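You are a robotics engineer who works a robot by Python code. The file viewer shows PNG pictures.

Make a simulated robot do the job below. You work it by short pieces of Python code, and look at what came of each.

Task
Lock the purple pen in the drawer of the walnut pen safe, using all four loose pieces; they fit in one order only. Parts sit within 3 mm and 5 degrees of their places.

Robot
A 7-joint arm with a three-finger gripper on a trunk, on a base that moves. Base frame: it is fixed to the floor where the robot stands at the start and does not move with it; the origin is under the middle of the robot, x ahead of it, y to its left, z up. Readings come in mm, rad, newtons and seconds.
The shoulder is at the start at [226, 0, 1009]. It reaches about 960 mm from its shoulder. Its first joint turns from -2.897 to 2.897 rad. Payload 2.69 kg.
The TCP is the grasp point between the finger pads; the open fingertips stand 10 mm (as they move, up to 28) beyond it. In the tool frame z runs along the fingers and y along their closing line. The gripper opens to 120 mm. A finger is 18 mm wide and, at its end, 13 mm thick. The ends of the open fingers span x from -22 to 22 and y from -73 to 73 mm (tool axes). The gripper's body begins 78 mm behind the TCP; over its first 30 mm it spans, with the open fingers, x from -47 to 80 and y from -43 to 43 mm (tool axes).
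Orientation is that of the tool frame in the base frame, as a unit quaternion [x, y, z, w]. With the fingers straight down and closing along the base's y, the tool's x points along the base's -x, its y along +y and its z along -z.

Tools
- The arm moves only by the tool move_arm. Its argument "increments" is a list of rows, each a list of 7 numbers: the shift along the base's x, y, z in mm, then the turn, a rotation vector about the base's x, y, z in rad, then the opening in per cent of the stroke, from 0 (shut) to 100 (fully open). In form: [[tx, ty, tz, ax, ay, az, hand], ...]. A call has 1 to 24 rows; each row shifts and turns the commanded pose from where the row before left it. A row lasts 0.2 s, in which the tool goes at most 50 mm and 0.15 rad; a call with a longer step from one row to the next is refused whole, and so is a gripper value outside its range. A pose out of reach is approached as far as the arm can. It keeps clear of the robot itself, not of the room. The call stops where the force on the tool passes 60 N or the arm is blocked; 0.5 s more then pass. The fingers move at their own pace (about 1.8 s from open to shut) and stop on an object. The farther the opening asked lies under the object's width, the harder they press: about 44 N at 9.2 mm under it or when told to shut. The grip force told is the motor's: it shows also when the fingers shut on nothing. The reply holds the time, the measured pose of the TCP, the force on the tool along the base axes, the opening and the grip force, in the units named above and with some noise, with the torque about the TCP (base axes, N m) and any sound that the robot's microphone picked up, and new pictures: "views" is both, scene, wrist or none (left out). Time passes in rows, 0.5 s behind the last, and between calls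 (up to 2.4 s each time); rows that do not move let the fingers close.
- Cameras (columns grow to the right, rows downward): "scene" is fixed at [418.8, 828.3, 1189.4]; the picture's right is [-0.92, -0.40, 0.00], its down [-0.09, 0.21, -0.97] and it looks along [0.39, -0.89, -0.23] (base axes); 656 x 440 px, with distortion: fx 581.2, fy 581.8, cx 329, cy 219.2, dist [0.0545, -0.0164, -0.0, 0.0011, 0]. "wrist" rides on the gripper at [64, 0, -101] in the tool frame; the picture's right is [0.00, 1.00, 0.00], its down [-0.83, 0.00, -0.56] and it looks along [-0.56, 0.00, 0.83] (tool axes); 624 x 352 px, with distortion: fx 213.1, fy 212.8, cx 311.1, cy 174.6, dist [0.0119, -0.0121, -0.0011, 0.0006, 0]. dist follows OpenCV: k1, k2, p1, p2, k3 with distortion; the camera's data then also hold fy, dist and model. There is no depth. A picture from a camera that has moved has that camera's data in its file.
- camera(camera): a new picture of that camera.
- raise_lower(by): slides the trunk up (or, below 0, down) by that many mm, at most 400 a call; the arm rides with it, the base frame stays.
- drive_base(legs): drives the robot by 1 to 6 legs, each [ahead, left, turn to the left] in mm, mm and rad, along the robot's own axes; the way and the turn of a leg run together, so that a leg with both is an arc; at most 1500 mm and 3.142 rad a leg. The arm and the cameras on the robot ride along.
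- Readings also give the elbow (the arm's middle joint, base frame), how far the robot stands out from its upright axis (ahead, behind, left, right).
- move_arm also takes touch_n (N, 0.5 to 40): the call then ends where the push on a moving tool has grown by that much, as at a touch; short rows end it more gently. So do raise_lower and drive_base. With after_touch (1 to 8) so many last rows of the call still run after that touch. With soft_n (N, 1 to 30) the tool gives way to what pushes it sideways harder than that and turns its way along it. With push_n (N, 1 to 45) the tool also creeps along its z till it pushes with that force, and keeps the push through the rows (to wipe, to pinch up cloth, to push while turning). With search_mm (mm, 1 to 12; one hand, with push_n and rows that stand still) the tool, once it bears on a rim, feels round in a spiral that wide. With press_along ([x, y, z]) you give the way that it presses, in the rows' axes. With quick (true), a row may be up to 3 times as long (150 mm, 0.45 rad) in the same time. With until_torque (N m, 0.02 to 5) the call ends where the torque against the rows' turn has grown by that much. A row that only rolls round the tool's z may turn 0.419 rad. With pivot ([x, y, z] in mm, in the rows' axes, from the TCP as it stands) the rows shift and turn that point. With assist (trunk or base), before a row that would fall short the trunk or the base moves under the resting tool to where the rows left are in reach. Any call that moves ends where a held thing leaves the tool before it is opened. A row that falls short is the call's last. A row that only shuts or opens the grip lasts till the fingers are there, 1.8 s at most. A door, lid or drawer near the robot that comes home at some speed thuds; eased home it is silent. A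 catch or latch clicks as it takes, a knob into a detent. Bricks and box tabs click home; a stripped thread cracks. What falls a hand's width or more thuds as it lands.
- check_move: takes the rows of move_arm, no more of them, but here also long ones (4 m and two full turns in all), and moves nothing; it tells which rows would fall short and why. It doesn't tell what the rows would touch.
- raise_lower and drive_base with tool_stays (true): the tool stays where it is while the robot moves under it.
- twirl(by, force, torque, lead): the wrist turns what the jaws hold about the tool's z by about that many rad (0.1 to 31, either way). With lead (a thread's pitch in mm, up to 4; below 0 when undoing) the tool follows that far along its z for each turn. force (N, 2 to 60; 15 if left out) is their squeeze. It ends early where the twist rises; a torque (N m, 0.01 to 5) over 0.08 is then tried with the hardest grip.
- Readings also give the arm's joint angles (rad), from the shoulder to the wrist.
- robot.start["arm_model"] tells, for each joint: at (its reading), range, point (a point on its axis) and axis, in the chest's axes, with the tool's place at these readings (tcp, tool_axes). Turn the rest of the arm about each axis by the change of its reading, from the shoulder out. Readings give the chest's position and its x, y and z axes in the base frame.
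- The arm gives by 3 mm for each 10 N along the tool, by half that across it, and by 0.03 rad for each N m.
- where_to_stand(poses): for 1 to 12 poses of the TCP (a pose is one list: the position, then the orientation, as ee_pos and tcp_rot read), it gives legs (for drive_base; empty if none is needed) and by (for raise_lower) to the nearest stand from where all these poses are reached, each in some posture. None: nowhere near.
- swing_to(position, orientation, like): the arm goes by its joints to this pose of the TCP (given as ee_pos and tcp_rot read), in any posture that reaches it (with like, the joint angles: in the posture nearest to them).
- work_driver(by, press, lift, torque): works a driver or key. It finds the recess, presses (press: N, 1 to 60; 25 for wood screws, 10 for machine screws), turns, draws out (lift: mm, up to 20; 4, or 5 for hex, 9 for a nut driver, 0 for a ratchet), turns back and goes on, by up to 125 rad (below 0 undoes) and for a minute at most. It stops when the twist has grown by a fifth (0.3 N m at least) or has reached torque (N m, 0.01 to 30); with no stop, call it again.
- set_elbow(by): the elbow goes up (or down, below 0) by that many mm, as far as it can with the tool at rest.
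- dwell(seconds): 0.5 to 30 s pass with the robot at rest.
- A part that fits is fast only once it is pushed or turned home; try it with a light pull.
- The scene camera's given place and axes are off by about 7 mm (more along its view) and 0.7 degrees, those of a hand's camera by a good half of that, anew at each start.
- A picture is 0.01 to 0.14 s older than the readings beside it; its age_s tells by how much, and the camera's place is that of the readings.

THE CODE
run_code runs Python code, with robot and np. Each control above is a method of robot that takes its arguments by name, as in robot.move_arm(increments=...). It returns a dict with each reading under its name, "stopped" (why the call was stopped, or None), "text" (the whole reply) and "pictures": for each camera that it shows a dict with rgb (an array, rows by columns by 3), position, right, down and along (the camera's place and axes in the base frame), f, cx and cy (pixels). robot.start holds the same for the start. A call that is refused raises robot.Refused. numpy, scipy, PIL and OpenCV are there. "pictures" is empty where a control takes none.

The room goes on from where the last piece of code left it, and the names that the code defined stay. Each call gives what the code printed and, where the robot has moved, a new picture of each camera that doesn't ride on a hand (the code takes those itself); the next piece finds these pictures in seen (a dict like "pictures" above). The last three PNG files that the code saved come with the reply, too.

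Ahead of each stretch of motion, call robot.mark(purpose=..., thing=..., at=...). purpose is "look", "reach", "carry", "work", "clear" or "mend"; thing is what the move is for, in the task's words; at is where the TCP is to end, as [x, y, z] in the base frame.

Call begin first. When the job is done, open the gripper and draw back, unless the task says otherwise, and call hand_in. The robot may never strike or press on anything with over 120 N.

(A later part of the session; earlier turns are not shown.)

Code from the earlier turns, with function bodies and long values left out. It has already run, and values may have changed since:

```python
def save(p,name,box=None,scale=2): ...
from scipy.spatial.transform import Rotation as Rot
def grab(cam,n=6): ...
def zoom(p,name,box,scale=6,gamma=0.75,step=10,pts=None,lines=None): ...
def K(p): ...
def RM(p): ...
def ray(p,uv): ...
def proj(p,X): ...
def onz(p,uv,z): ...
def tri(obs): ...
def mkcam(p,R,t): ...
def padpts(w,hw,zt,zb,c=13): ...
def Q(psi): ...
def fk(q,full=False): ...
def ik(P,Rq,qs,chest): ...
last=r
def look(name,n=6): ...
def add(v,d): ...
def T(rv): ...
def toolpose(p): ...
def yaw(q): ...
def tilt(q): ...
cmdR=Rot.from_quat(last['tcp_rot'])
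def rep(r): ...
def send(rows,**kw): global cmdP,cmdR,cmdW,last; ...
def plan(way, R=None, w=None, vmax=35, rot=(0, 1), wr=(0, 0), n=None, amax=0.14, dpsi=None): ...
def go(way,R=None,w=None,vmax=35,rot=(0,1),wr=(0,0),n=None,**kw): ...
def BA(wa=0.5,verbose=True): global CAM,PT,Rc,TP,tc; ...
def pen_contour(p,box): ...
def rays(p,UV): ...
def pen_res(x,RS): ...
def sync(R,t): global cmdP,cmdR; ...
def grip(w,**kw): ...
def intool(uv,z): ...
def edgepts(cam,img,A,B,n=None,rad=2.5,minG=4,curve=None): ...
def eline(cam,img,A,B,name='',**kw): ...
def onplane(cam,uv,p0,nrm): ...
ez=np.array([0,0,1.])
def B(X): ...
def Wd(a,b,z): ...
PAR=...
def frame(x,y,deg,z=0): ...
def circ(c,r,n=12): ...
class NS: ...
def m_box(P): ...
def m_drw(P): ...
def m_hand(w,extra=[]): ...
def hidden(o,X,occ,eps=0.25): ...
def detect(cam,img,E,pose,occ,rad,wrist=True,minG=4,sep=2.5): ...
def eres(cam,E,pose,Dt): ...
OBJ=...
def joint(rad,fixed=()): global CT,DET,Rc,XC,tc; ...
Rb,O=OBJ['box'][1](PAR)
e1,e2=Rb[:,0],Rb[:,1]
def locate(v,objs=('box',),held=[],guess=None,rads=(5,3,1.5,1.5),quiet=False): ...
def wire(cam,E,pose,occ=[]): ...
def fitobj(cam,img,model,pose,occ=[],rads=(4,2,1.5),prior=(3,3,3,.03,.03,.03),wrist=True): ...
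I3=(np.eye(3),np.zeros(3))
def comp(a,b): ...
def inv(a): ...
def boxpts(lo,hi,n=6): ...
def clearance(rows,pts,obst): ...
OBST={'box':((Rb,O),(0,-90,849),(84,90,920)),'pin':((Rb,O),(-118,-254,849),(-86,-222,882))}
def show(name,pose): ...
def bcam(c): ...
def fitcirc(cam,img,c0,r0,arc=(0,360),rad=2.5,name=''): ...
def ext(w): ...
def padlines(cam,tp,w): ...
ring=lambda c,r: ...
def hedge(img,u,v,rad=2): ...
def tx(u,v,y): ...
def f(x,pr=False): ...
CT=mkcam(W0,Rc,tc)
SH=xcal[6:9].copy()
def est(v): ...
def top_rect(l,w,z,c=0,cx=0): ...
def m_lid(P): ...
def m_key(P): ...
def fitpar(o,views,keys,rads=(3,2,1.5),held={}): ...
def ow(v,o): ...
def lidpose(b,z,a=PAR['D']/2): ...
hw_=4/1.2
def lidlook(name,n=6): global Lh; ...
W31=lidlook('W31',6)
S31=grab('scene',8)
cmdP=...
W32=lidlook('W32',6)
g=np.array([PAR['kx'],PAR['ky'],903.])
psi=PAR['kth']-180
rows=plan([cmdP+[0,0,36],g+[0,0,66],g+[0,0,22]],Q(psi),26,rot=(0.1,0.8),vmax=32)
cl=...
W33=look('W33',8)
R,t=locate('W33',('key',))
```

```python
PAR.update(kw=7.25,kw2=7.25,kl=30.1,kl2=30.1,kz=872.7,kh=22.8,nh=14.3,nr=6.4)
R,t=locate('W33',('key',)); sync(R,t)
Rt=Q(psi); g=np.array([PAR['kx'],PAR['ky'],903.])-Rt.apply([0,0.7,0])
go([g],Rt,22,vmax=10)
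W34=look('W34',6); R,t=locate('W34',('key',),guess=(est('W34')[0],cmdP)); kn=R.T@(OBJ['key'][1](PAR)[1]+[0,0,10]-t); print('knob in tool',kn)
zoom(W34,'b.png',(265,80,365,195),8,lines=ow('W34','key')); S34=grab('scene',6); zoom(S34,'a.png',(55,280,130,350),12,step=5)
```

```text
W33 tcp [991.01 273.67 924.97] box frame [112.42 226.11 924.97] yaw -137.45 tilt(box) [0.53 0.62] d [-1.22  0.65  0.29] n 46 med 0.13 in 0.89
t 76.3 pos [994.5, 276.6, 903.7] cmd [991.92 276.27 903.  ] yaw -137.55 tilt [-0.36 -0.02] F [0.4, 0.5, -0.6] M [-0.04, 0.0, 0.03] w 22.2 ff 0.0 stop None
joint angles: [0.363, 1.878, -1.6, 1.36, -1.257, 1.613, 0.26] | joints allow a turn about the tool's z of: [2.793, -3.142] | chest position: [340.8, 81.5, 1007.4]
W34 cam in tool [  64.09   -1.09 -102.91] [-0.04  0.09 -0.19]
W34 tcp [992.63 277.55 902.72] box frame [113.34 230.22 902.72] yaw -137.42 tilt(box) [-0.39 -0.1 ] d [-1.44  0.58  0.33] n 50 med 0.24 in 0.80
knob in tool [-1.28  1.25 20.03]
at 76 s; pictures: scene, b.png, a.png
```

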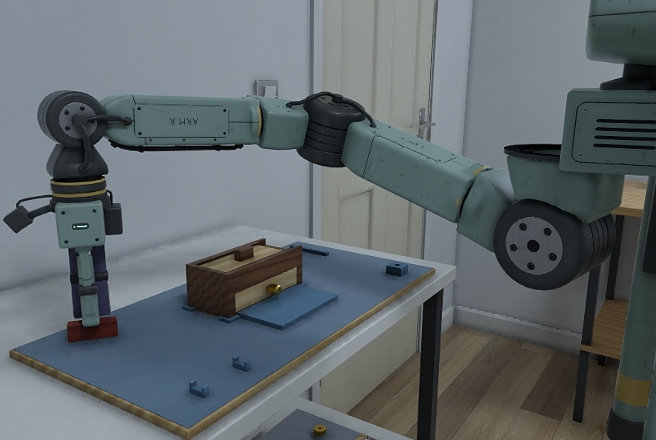

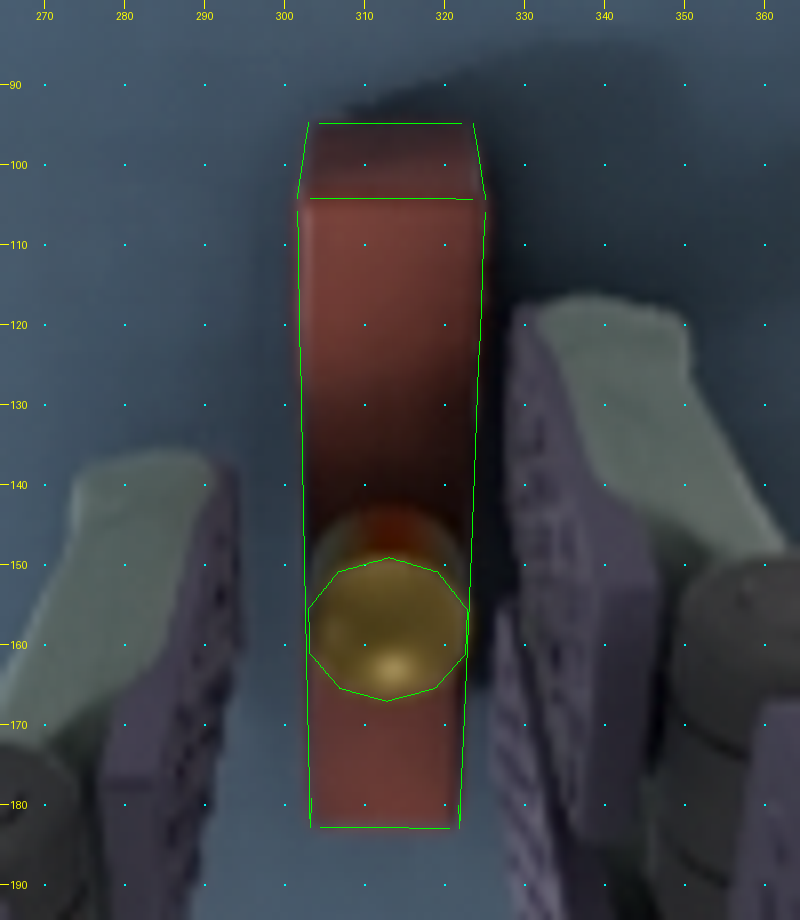

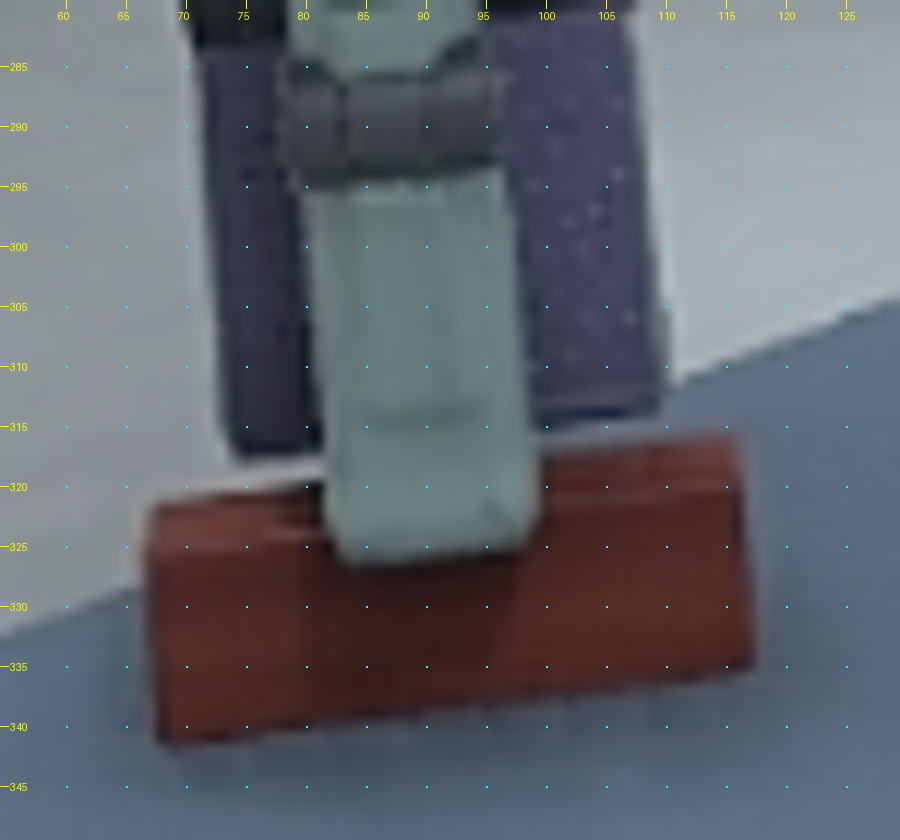

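```python
sync(*TP['W34']); d=cmdR.apply([-1.0,0.5,-0.5])
send([list(d)+[0,0,0,5.5/1.2],[0,0,0,0,0,0,5.5/1.2]])
W35=look('W35',8)
Kh=(np.diag([1,-1,-1.]),np.array([0,0.7,30.5]))
Kh=fitobj(CT,W35['rgb'],m_key(PAR),Kh,[(I3,m_hand(W35['w']+2))],rads=(3,2,1.5),prior=(2,2,.5,.005,.005,.03)); print(Kh[1])
zoom(W35,'b.png',(265,80,365,195),8,lines=wire(CT,m_key(PAR)[0],Kh,[(Kh,m_key(PAR)[1])])); S35=grab('scene',6); zoom(S35,'a.png',(55,280,130,350),12,step=5)
```

```text
t 77.3 pos [992.0, 277.3, 905.2] cmd [992.24 276.51 903.23] yaw -137.55 tilt [-0.36 -0.02] F [-0.6, 0.1, -0.4] M [-0.01, -0.01, 0.0] w 11.8 ff 23.6 stop None
joint angles: [0.367, 1.88, -1.599, 1.365, -1.257, 1.613, 0.26] | joints allow a turn about the tool's z of: [2.793, -3.142] | chest position: [340.7, 81.4, 1007.4]
W35 cam in tool [  64.32    0.74 -101.52] [ 0.08  0.11 -0.21]
fit d [-0.62 -0.52 -0.1 ] [0.06 0.21 0.05] n 34 med 0.30 in 0.74
[-0.62  0.18 30.4 ]
at 77 s; pictures: scene, b.png, a.png
```

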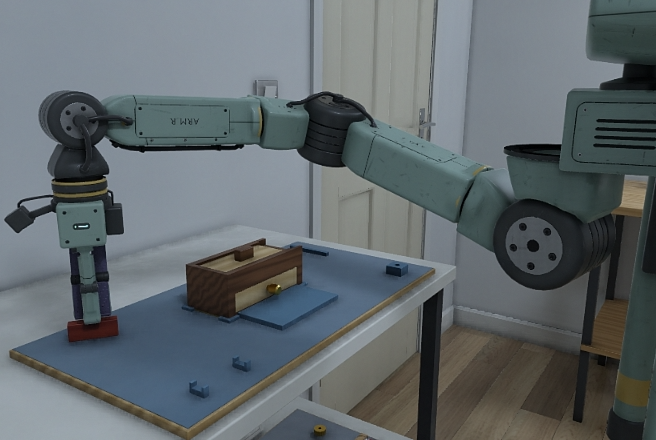

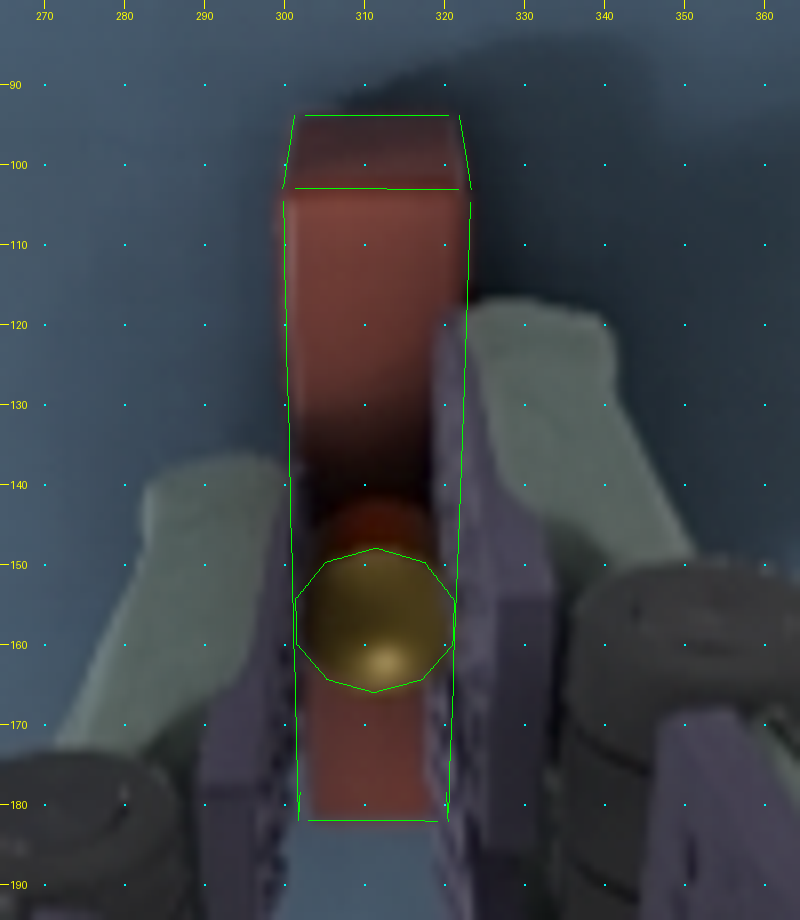

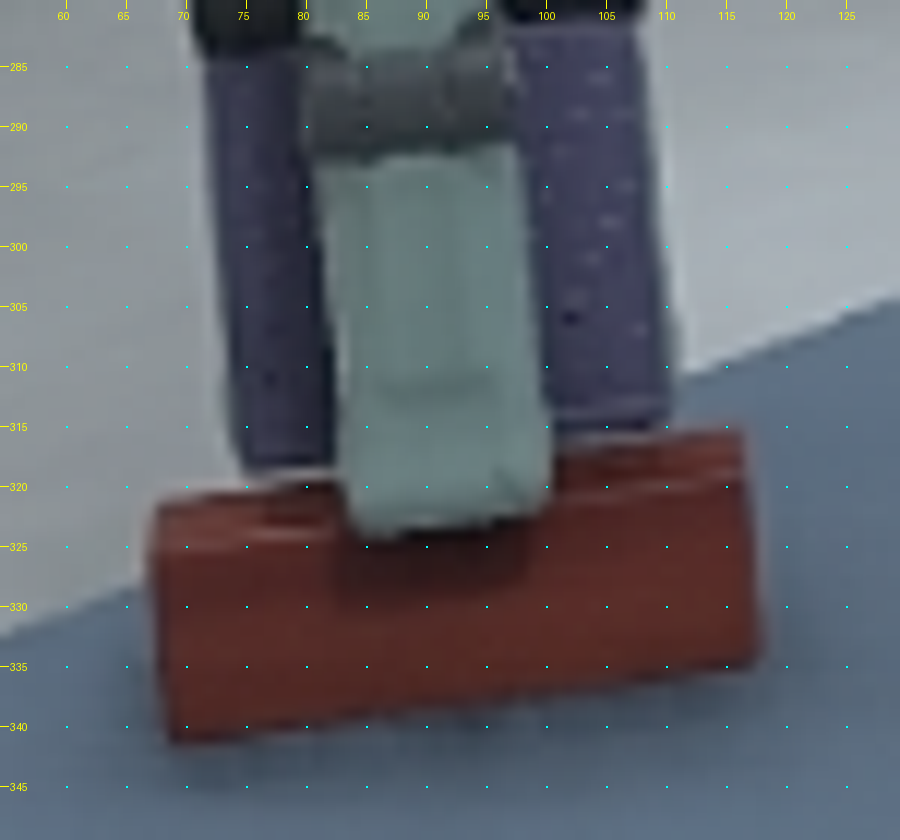

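```python
sb=(PAR['s0']+PAR['s1'])/2
def keypose(zb): return (frame(0,0,PAR['th'])[0],Wd(PAR['D']/2,sb,zb+PAR['kh']))
Ht=comp(keypose(925),inv(Kh)); Hf=comp(keypose(895.6),inv(Kh))
robot.mark(purpose='carry',thing='red key',at=[float(v) for v in Hf[1]+SH])
rows=plan([cmdP+[0,0,45],Wd(80,110,1003),Ht[1]+[0,0,26],Ht[1]],Rot.from_matrix(Ht[0]),rot=(0.1,0.8),vmax=34)
cl=clearance(rows,boxpts((-30,-7.3,-23),(30,7.3,0),6)@Kh[0].T+Kh[1],{'box':OBST['box'],'handle':((Rb,O),(35,-8,914),(49,24,932))}); print(len(rows),cl); assert cl['handle']>8 and cl['box']>4
send(rows)
keybox=[((-32,-9,29),(31,9,55)),((-8,-8,14),(8,8,30))]
def m_boxlid(P):
    E,C=m_box(P); keep=[i for i,e in enumerate(E) if abs(e[0][2]-P['zr'])>1e-6 and not(abs(e[0][2]-P['zl'])<1e-6 and e[0][1]==e[1][1] and e[0][1]>-70)]
    return E[keep],np.vstack([C,[((6,-65,908),(77,82,914)),((35,-8,913),(49,24,932)),((-23,-8,864),(1,8,880))]])
OBJ['boxlid']=(m_boxlid,OBJ['box'][1])
def keylook(name,n=8):
    global Kh
    W=look(name,n); R,t=locate(name,('boxlid',),held=keybox,rads=(4,2,1.5,1.5))
    Kh=fitobj(CT,W['rgb'],m_key(PAR),Kh,[(I3,m_hand(W['w']+2)),(comp(inv(TP[name]),(Rb,O)),m_box(PAR)[1][1:3])],rads=(2,1.5),prior=(.5,.5,.2,.003,.005,.01)); Kw=comp(TP[name],Kh); show('key',Kw)
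    print('bottom centre',B(Kw[1]+Kw[0]@[0,0,-PAR['kh']]),'want',PAR['D']/2,sb); return W
W36=keylook('W36'); S36=grab('scene',10)
zoom(W36,'a.png',(220,50,400,200),7,gamma=0.6,lines=ow('W36','boxlid')+wire(CT,m_key(PAR)[0],Kh,[(Kh,m_key(PAR)[1])]))
Kw=comp(TP['W36'],Kh); zoom(S36,'b.png',(245,200,315,262),16,step=5,lines=wire(CAM['S'],m_key(PAR)[0],Kw,[(Kw,m_key(PAR)[1])]))
eline(bcam(CAM['W36']),W36['rgb'],(68,-65,913.9),(45,-65,913.9),'lid trailing edge',rad=3);
```

```text
14 {'box': 4.8, 'handle': 18.1}
t 80.6 pos [871.0, -8.5, 979.5] cmd [870.27  -9.53 978.19] yaw -189.87 tilt [-0.35 -0.08] F [0.2, 0.3, -1.0] M [-0.01, 0.0, 0.0] w 11.8 ff 23.3 stop None
joint angles: [1.208, 1.913, -1.272, 1.85, -1.15, 1.752, 0.906] | joints allow a turn about the tool's z of: [1.047, -4.014] | chest position: [339.9, 81.2, 1008.7]
W36 cam in tool [  65.61   -0.2  -102.58] [ 0.11  0.3  -0.15]
W36 tcp [872.18  -8.8  977.97] box frame [ 44.35 -72.68 977.97] yaw -189.80 tilt(box) [-0.24 -0.16] d [ 0.92 -0.24 -0.07] n 241 med 0.09 in 0.95
fit d [ 0.1  -0.04 -0.08] [ 0.    0.01 -0.48] n 30 med 0.24 in 0.80
key box frame [ 43.7  -72.9  947.66] yaw 0.61 up-axis lean [0.03 0.09]
bottom centre [ 43.69 -72.93 924.86] want 41.87036867331251 -73.94591350133868
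lid trailing edge y=-63.65 at x=56.5 slope 1.20 deg rms 0.34 n 14
at 81 s; pictures: scene, a.png, b.png
```

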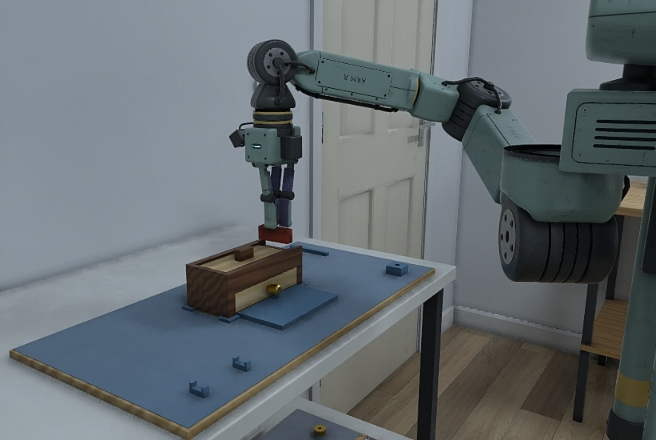

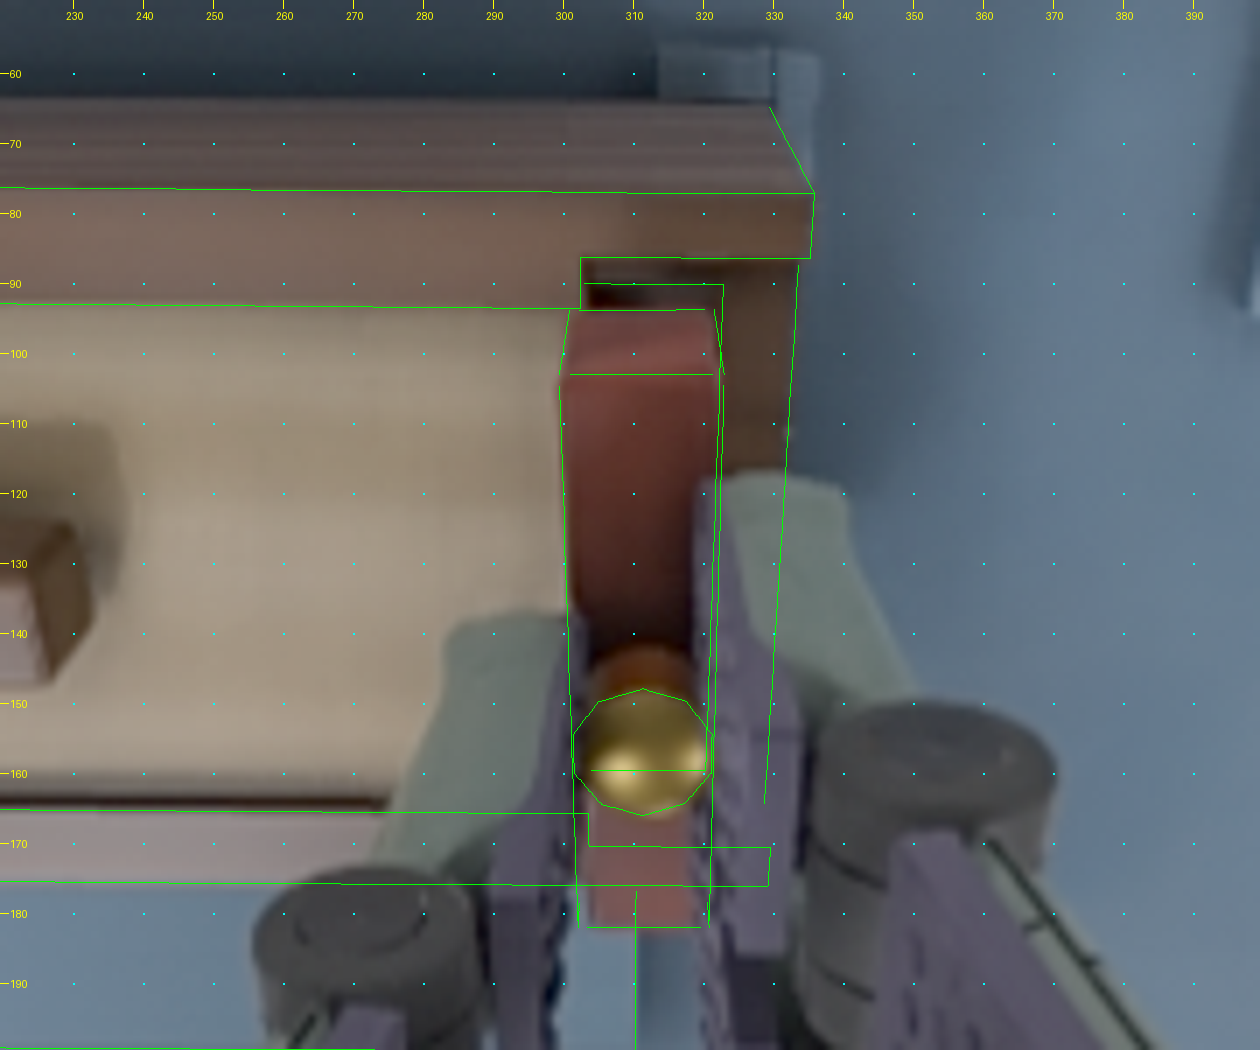

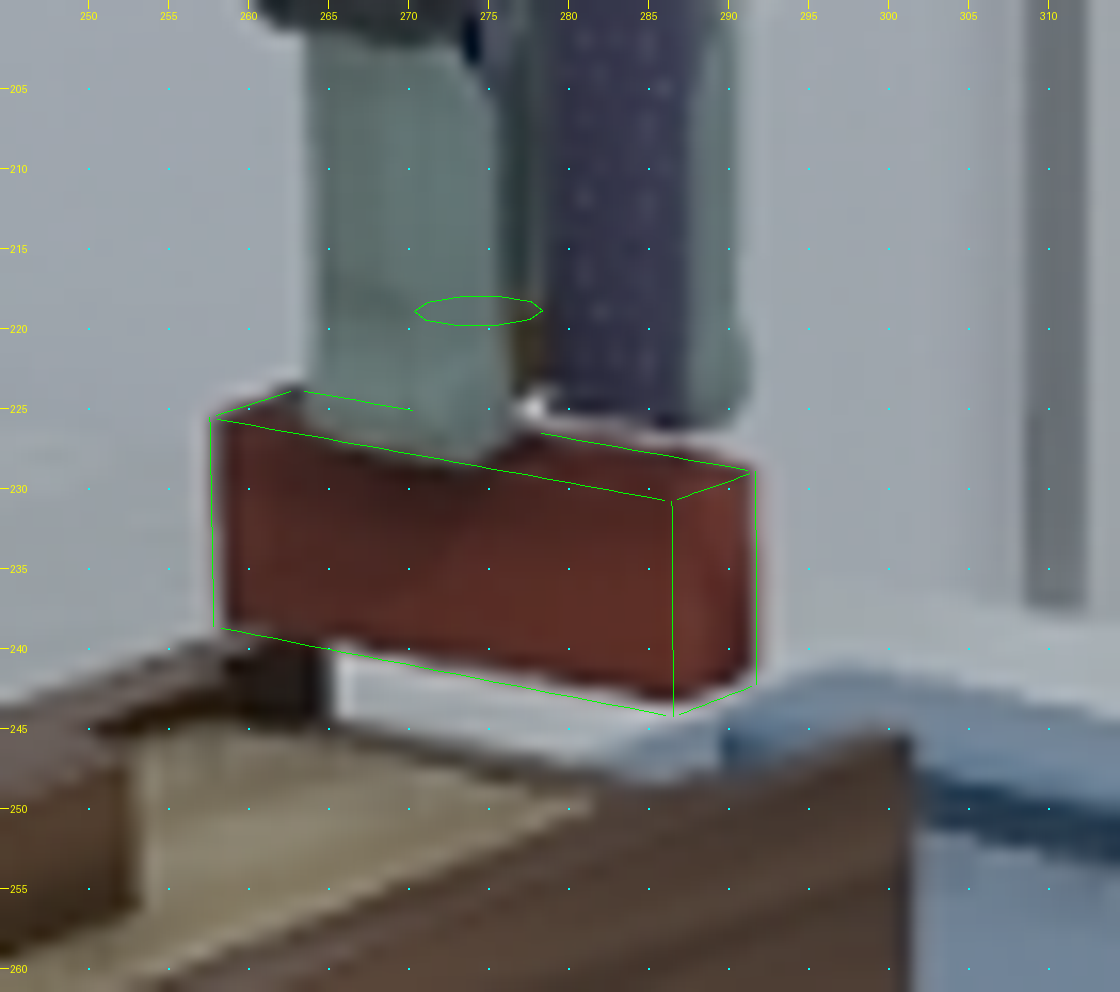

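```python
for nm,W in(('W34',W34),('W35',W35),('W36',W36)):
    z=30.3 if nm!='W34' else 29.9; o=2 if nm=='W34' else 0; im=W['rgb']
    print(nm,'L',[intool((hedge(im,u+o,v,1.5),v),z)[:2] for u,v in((299.3,107),(299.5,113),(300,120),(300.3,127))],'farL',[intool((hedge(im,303,v,1.2),v),z)[:2] for v in(173,176,179)],'R',[intool((hedge(im,322.5+o,v,1.5),v),z)[:2] for v in(107,112)])
zoom(W35,'a.png',(290,135,330,195),18,step=5,gamma=0.6); zoom(W36,'b.png',(290,135,330,195),18,step=5,gamma=0.6)
```

```text
W34 L [array([27.2 , -5.85]), array([23.45, -5.91]), array([18.92, -6.18]), array([14.22, -6.17])] farL [array([-21.89,  -6.24]), array([-24.62,  -6.22]), array([-27.39,  -6.  ])] R [array([27.26,  8.88]), array([24.15,  8.69])]
W35 L [array([27.08, -7.06]), array([23.32, -7.16]), array([18.78, -7.37]), array([14.06, -6.84])] farL [array([-22.16,  -7.08]), array([-24.89,  -6.13]), array([-27.67,  -5.88])] R [array([27.14,  7.33]), array([24.02,  7.57])]
W36 L [array([27.08, -7.53]), array([23.32, -7.42]), array([18.78, -7.22]), array([14.06, -7.05])] farL [array([-22.16,  -6.74]), array([-24.89,  -5.83]), array([-27.67,  -5.82])] R [array([27.14,  7.05]), array([24.01,  7.05])]
at 81 s; pictures: a.png, b.png
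```

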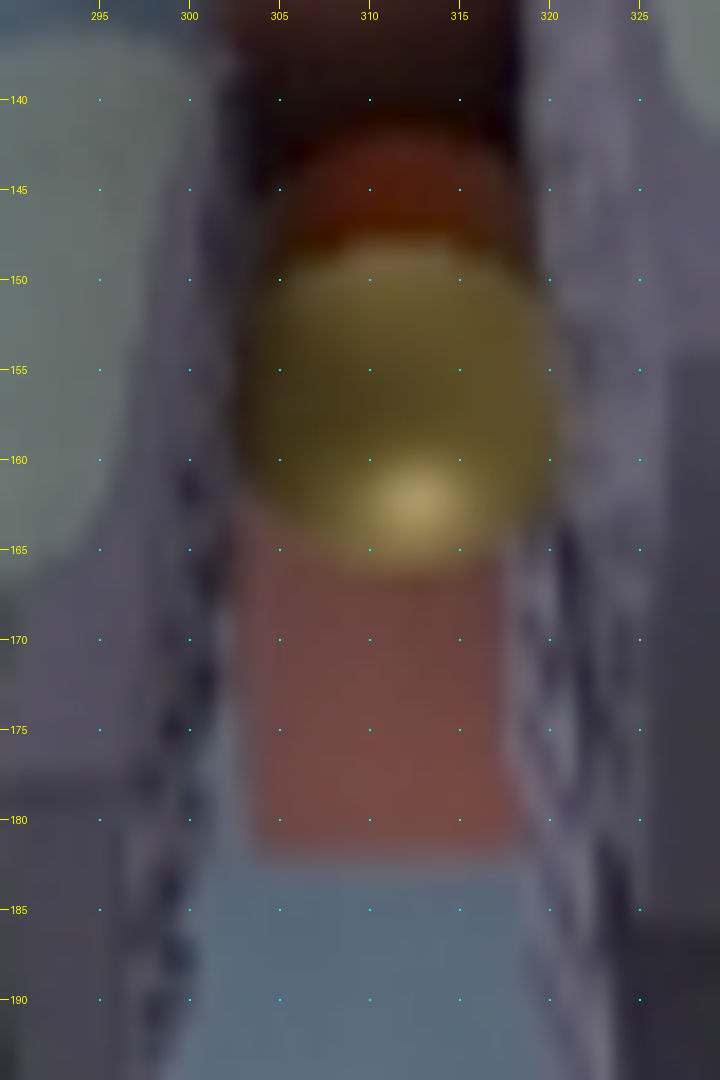

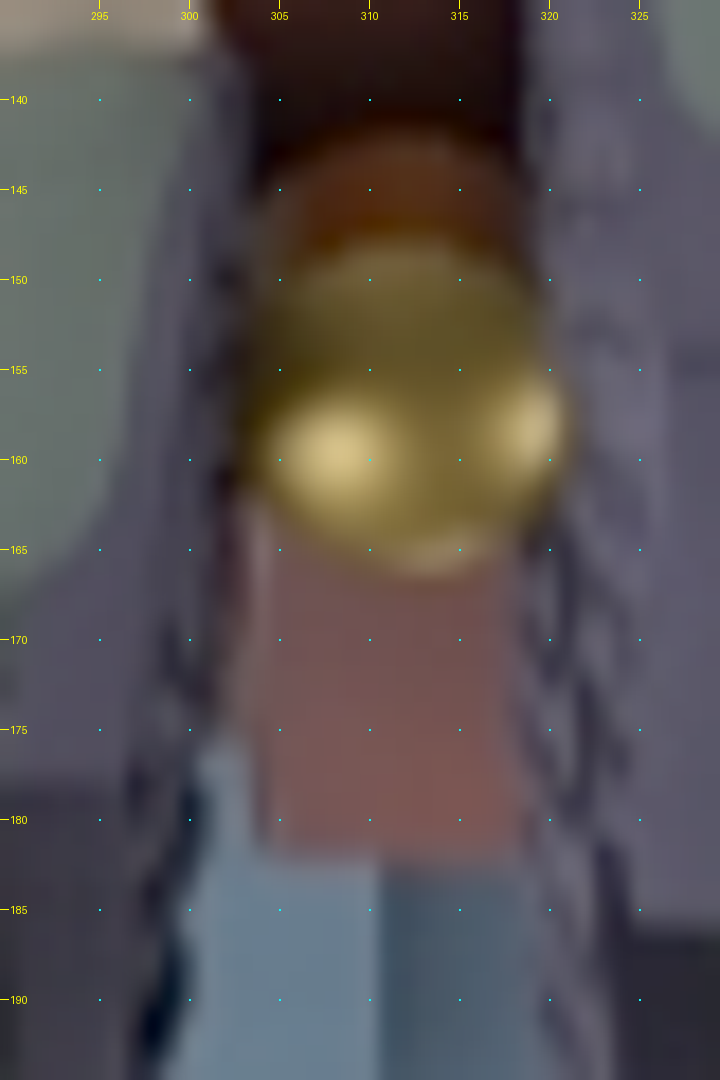

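```python
Kh=(T([0,0,np.radians(-1.6)])@T([0,np.radians(0.2),0])@np.diag([1,-1,-1.]),np.array([-0.55,0.65,30.3]))
def keylook(name,n=6):
    W=look(name,n); R,t=locate(name,('boxlid',),held=keybox,rads=(4,2,1.5,1.5))
    Kw=comp(TP[name],Kh); show('key',Kw); b=B(Kw[1]+Kw[0]@[0,0,-PAR['kh']]); e=np.array([PAR['D']/2-b[0],sb-b[1],b[2]]); print('bottom err a,b and z',e); return W,e
Ht=comp(keypose(920.8),inv(Kh)); sync(*TP['W36'])
go([Ht[1]],Rot.from_matrix(Ht[0]),n=2)
W37,e=keylook('W37')
zoom(W37,'a.png',(260,60,370,200),7,gamma=0.6,lines=ow('W37','boxlid')+wire(CT,m_key(PAR)[0],Kh,[(Kh,m_key(PAR)[1])]))
```

```text
t 81.3 pos [869.8, -8.9, 974.9] cmd [870.29  -9.11 973.9 ] yaw -191.82 tilt [-0.37 -0.19] F [0.0, 0.1, 0.3] M [0.01, 0.01, -0.01] w 11.8 ff 23.7 stop None
joint angles: [1.216, 1.913, -1.278, 1.864, -1.152, 1.742, 0.941] | joints allow a turn about the tool's z of: [1.047, -4.014] | chest position: [340.0, 81.2, 1008.6]
W37 cam in tool [  65.25    0.59 -102.16] [ 0.06  0.12 -0.25]
W37 tcp [869.62  -9.92 973.47] box frame [ 42.03 -74.23 973.47] yaw -191.69 tilt(box) [-0.28 -0.2 ] d [-0.28 -0.86  0.13] n 241 med 0.10 in 0.98
key box frame [ 41.31 -74.97 943.17] yaw -0.11 up-axis lean [0.08 0.2 ]
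bottom err a,b and z [  0.59   1.11 920.37]
at 81 s; pictures: scene, a.png
```

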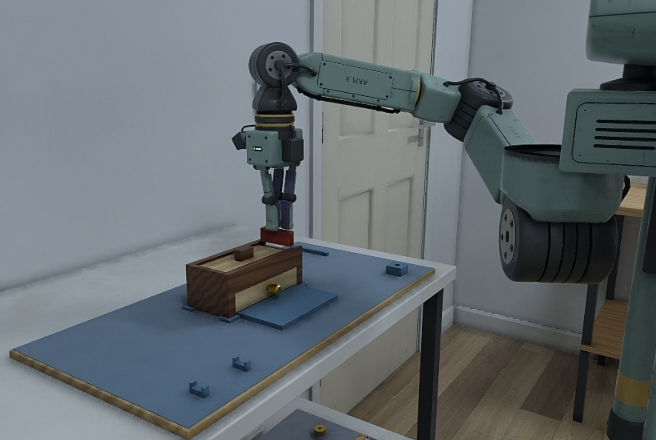

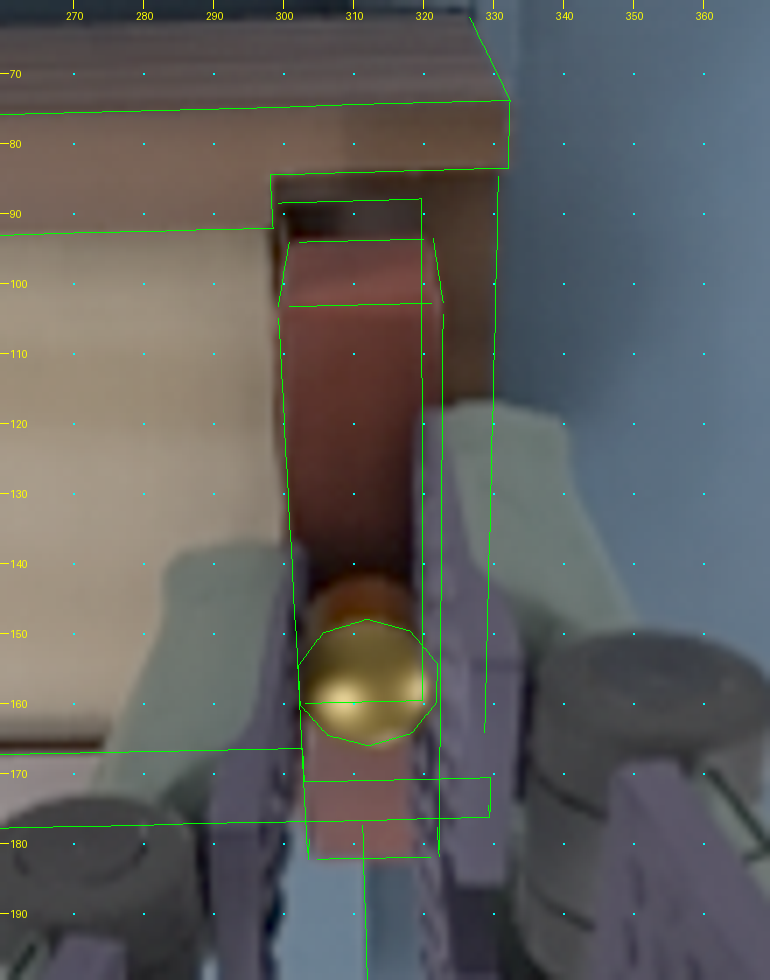

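```python
eline(bcam(CAM['W37']),W37['rgb'],(69,-65.8,913.9),(45,-65.8,913.9),'lid trailing edge',rad=2)
sync(*TP['W37']); kw_=5.5/1.2; lat=0.85*(e[0]*e1+e[1]*e2)
send([list(lat*0.4-3*ez)+[0,0,0,kw_],list(lat*0.3-4*ez)+[0,0,0,kw_],list(lat*0.3-2.7*ez)+[0,0,0,kw_]],touch_n=4)
W38,e=keylook('W38')
zoom(W38,'a.png',(260,60,370,200),7,gamma=0.6,lines=ow('W38','boxlid')+wire(CT,m_key(PAR)[0],Kh,[(Kh,m_key(PAR)[1])]))
if abs(e[0])<0.6 and abs(e[1])<0.45 and not last['stopped']:
    sync(*TP['W38']); robot.mark(purpose='work',thing='red key',at=[float(v) for v in Hf[1]+SH]); lat=0.7*(e[0]*e1+e[1]*e2); dz=e[2]-895.3
    send([list(lat-1.2*ez)+[0,0,0,kw_],[0,0,-1.5,0,0,0,kw_]]+[[0,0,-(dz-3.7)/5,0,0,0,kw_]]*5+[[0,0,-1,0,0,0,kw_]],touch_n=5)
    W39,e=keylook('W39'); S39=grab('scene',8)
    zoom(W39,'a.png',(260,60,370,200),7,gamma=0.6,lines=wire(CT,m_key(PAR)[0],Kh,[(Kh,m_key(PAR)[1])])); zoom(S39,'b.png',(235,215,315,270),14,step=5)
```

```text
lid trailing edge y=-65.06 at x=57.0 slope -2.17 deg rms 0.21 n 15
t 82.3 pos [870.7, -9.5, 966.5] cmd [870.28  -9.08 963.77] yaw -191.82 tilt [-0.35 -0.08] F [-0.6, 0.2, -0.4] M [-0.04, -0.03, 0.0] w 11.8 ff 23.2 stop None
joint angles: [1.216, 1.902, -1.292, 1.876, -1.164, 1.728, 0.946] | joints allow a turn about the tool's z of: [1.222, -4.014] | chest position: [340.0, 81.3, 1008.6]
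W38 cam in tool [  63.61   -1.52 -101.47] [ 0.09  0.25 -0.19]
W38 tcp [870.31  -8.43 964.6 ] box frame [ 42.45 -72.64 964.6 ] yaw -191.68 tilt(box) [-0.23 -0.14] d [-0.13  0.6  -0.12] n 242 med 0.11 in 0.99
key box frame [ 41.75 -73.34 934.3 ] yaw -0.09 up-axis lean [0.03 0.14]
bottom err a,b and z [  0.13  -0.55 911.5 ]
at 82 s; pictures: scene, a.png
```

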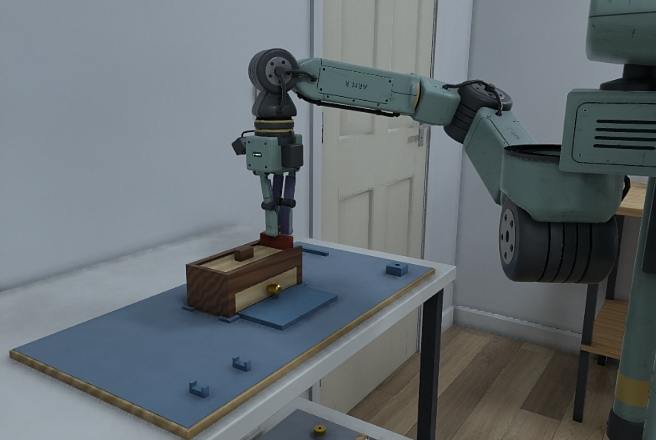

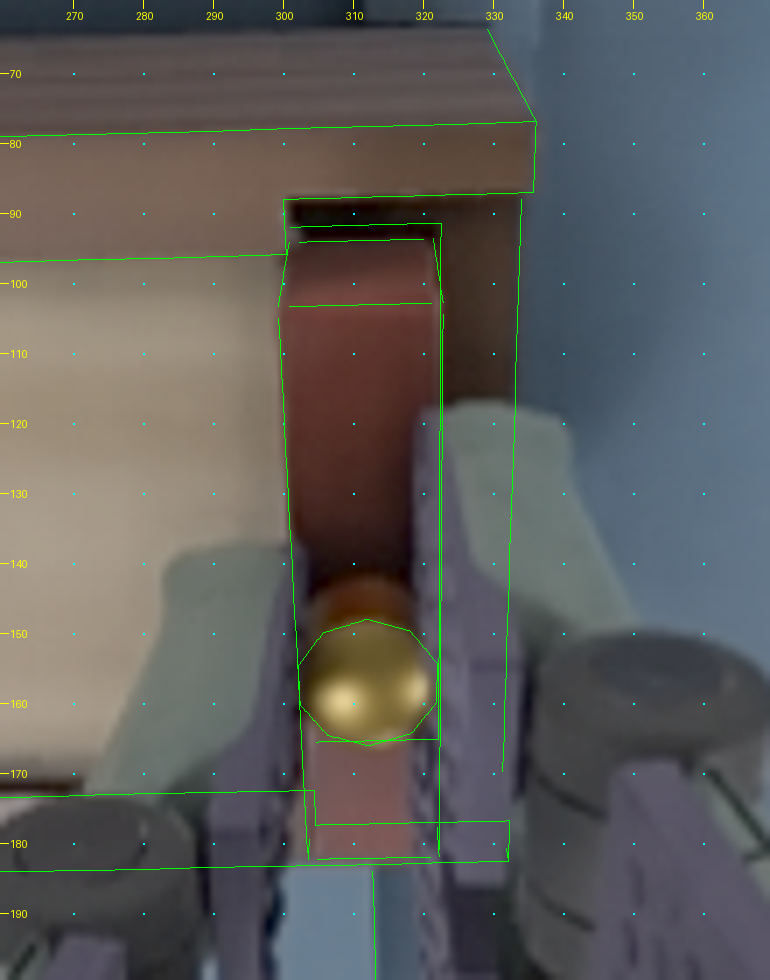

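```python
sync(*TP['W38']); robot.mark(purpose='work',thing='red key',at=[float(v) for v in Hf[1]+SH]); lat=0.05*e1-0.25*e2; dz=e[2]-895.3
send([list(lat-1.5*ez)+[0,0,0,kw_],[0,0,-1.5,0,0,0,kw_],[0,0,-1.5,0,0,0,kw_]]+[[0,0,-(dz-5.5)/4,0,0,0,kw_]]*4+[[0,0,-1,0,0,0,kw_]],touch_n=5)
W39,e=keylook('W39'); S39=grab('scene',8)
zoom(W39,'a.png',(260,60,370,200),7,gamma=0.6,lines=wire(CT,m_key(PAR)[0],Kh,[(Kh,m_key(PAR)[1])])); zoom(S39,'b.png',(235,215,315,270),14,step=5)
```

```text
t 84.2 pos [870.6, -10.1, 950.7] cmd [870.32  -8.68 948.4 ] yaw -191.82 tilt [-0.37 -0.19] F [-0.6, -0.2, 0.1] M [0.0, 0.01, -0.03] w 11.8 ff 23.0 stop None
joint angles: [1.22, 1.885, -1.316, 1.899, -1.189, 1.705, 0.951] | joints allow a turn about the tool's z of: [1.396, -4.014] | chest position: [339.8, 81.2, 1008.7]
W39 cam in tool [  63.38   -0.55 -102.26] [ 0.11  0.13 -0.31]
W39 tcp [870.54  -9.29 948.61] box frame [ 42.82 -73.45 948.61] yaw -191.70 tilt(box) [-0.21 -0.17] d [ 0.29  0.53 -0.54] n 257 med 0.10 in 0.98
key box frame [ 42.14 -74.17 918.31] yaw -0.11 up-axis lean [0.01 0.17]
bottom err a,b and z [ -0.26   0.29 895.51]
at 84 s; pictures: scene, a.png, b.png
```

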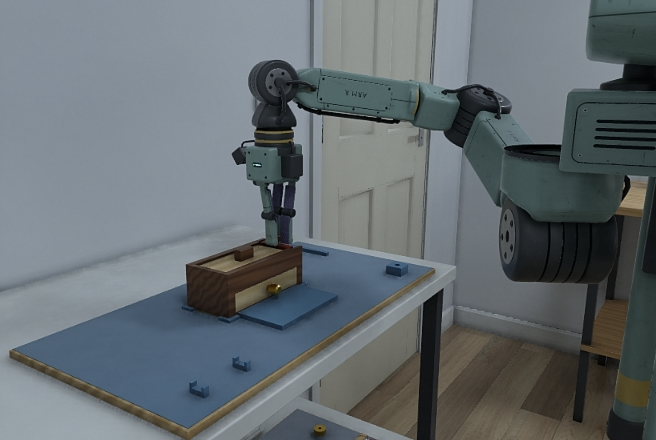

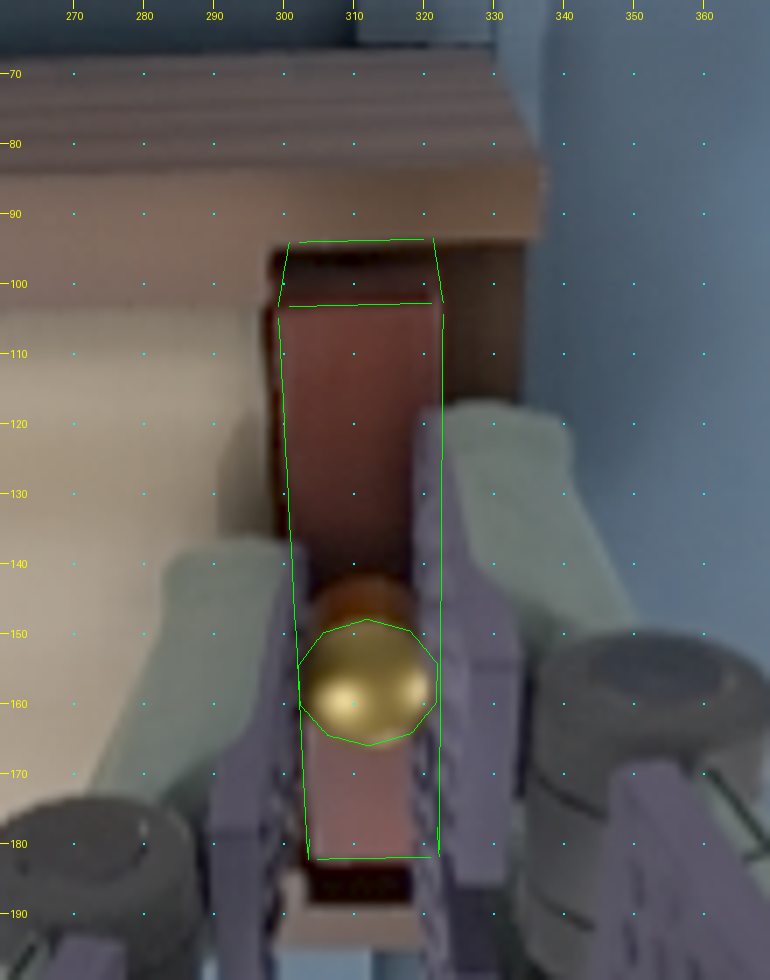

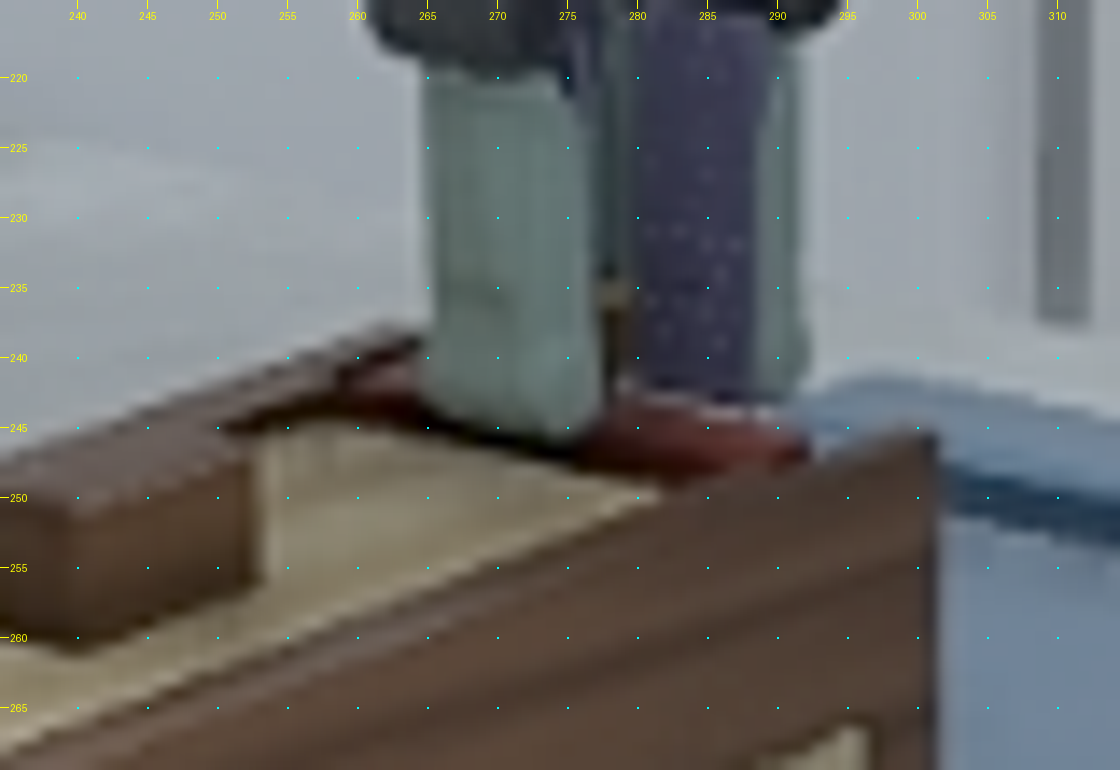

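```python
sync(*TP['W39'])
send([[0,0,-0.6,0,0,0,kw_]]*4,touch_n=4)
W40,e=keylook('W40')
```

```text
t 85.4 pos [870.6, -10.2, 950.7] cmd [870.6 -10.2 950.7] yaw -191.82 tilt [-0.35 -0.08] F [0.8, 0.0, 0.5] M [-0.03, 0.01, -0.01] w 11.8 ff 23.0 stop stopped in row 3: the force on the tool changed by as much as was asked; the commanded pose now lies on the row's line, as far along as the tool got
joint angles: [1.22, 1.885, -1.316, 1.899, -1.187, 1.705, 0.951] | joints allow a turn about the tool's z of: [1.396, -4.014] | chest position: [339.9, 81.2, 1008.6] | stopped in row 3: the force on the tool changed by as much as was asked; the commanded pose now lies on the row's line, as far along as the tool got
W40 cam in tool [  63.34   -0.85 -102.27] [ 0.11  0.21 -0.25]
W40 tcp [870.5   -9.32 948.56] box frame [ 42.79 -73.49 948.56] yaw -191.69 tilt(box) [-0.22 -0.13] d [ 0.26  0.56 -0.59] n 256 med 0.11 in 0.98
key box frame [ 42.1  -74.19 918.27] yaw -0.11 up-axis lean [0.02 0.13]
bottom err a,b and z [ -0.22   0.3  895.47]
at 85 s; pictures: scene
```

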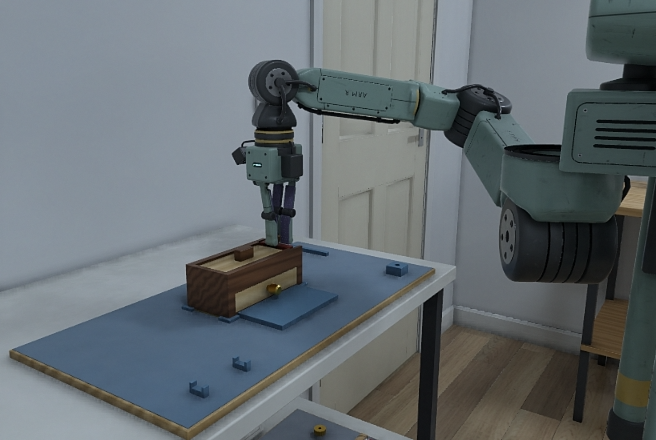

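```python
sync(*TP['W40']); end=cmdP+[-45,15,110]
robot.mark(purpose='clear',thing='red key',at=[float(v) for v in end+SH])
grip(26)
go([cmdP+[0,0,55],end],None,90,vmax=26,wr=(0.25,0))
W41=look('W41',8); R,t=locate('W41',('boxlid',),rads=(3,2,1.5))
Kw=fitobj(CAM['W41'],W41['rgb'],m_key(PAR),keypose(895.5),[(TP['W41'],m_hand(W41['w'])),((Rb,O),m_boxlid(PAR)[1])],rads=(2,1.5),prior=(1,1,1,.01,.01,.02)); show('key',Kw)
S41=grab('scene',10); zoom(S41,'b.png',(175,220,345,335),8,gamma=0.7); zoom(W41,'a.png',(0,0,624,352),2.5,step=50)
```

```text
t 86.1 pos [870.6, -10.2, 950.7] cmd [870.5   -9.32 948.56] yaw -191.82 tilt [-0.37 -0.19] F [0.0, -0.8, -0.3] M [0.02, -0.03, -0.04] w 26.1 ff 0.0 stop None
mean force: [0.03, 0.21, 0.37] | joint angles: [1.22, 1.885, -1.316, 1.899, -1.187, 1.705, 0.951] | joints allow a turn about the tool's z of: [1.396, -4.014] | chest position: [339.9, 81.2, 1008.6]
t 87.7 pos [826.2, 5.9, 1060.8] cmd [ 825.5     5.68 1058.56] yaw -191.82 tilt [ 0.11 -0.01] F [0.8, 0.5, -1.1] M [0.01, 0.02, 0.03] w 89.9 ff 0.0 stop None
joint angles: [1.276, 2.025, -1.096, 1.855, -0.983, 1.847, 0.981] | joints allow a turn about the tool's z of: [0.175, -4.014] | chest position: [339.9, 81.3, 1008.6]
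W41 cam in tool [  64.49   -0.4  -101.67] [ 0.04  0.27 -0.21]
W41 tcp [ 825.97    5.89 1058.59] box frame [  -3.71  -66.22 1058.59] yaw -191.65 tilt(box) [ 0.09 -0.12] d [-0.14 -0.09 -0.5 ] n 289 med 0.13 in 0.91
fit d [0.44 0.05 0.77] [ 0.08  0.13 -0.06] n 35 med 0.30 in 0.63
key box frame [ 42.3  -73.82 919.07] yaw -0.06 up-axis lean [ 0.14 -0.05]
at 88 s; pictures: scene, b.png, a.png
```

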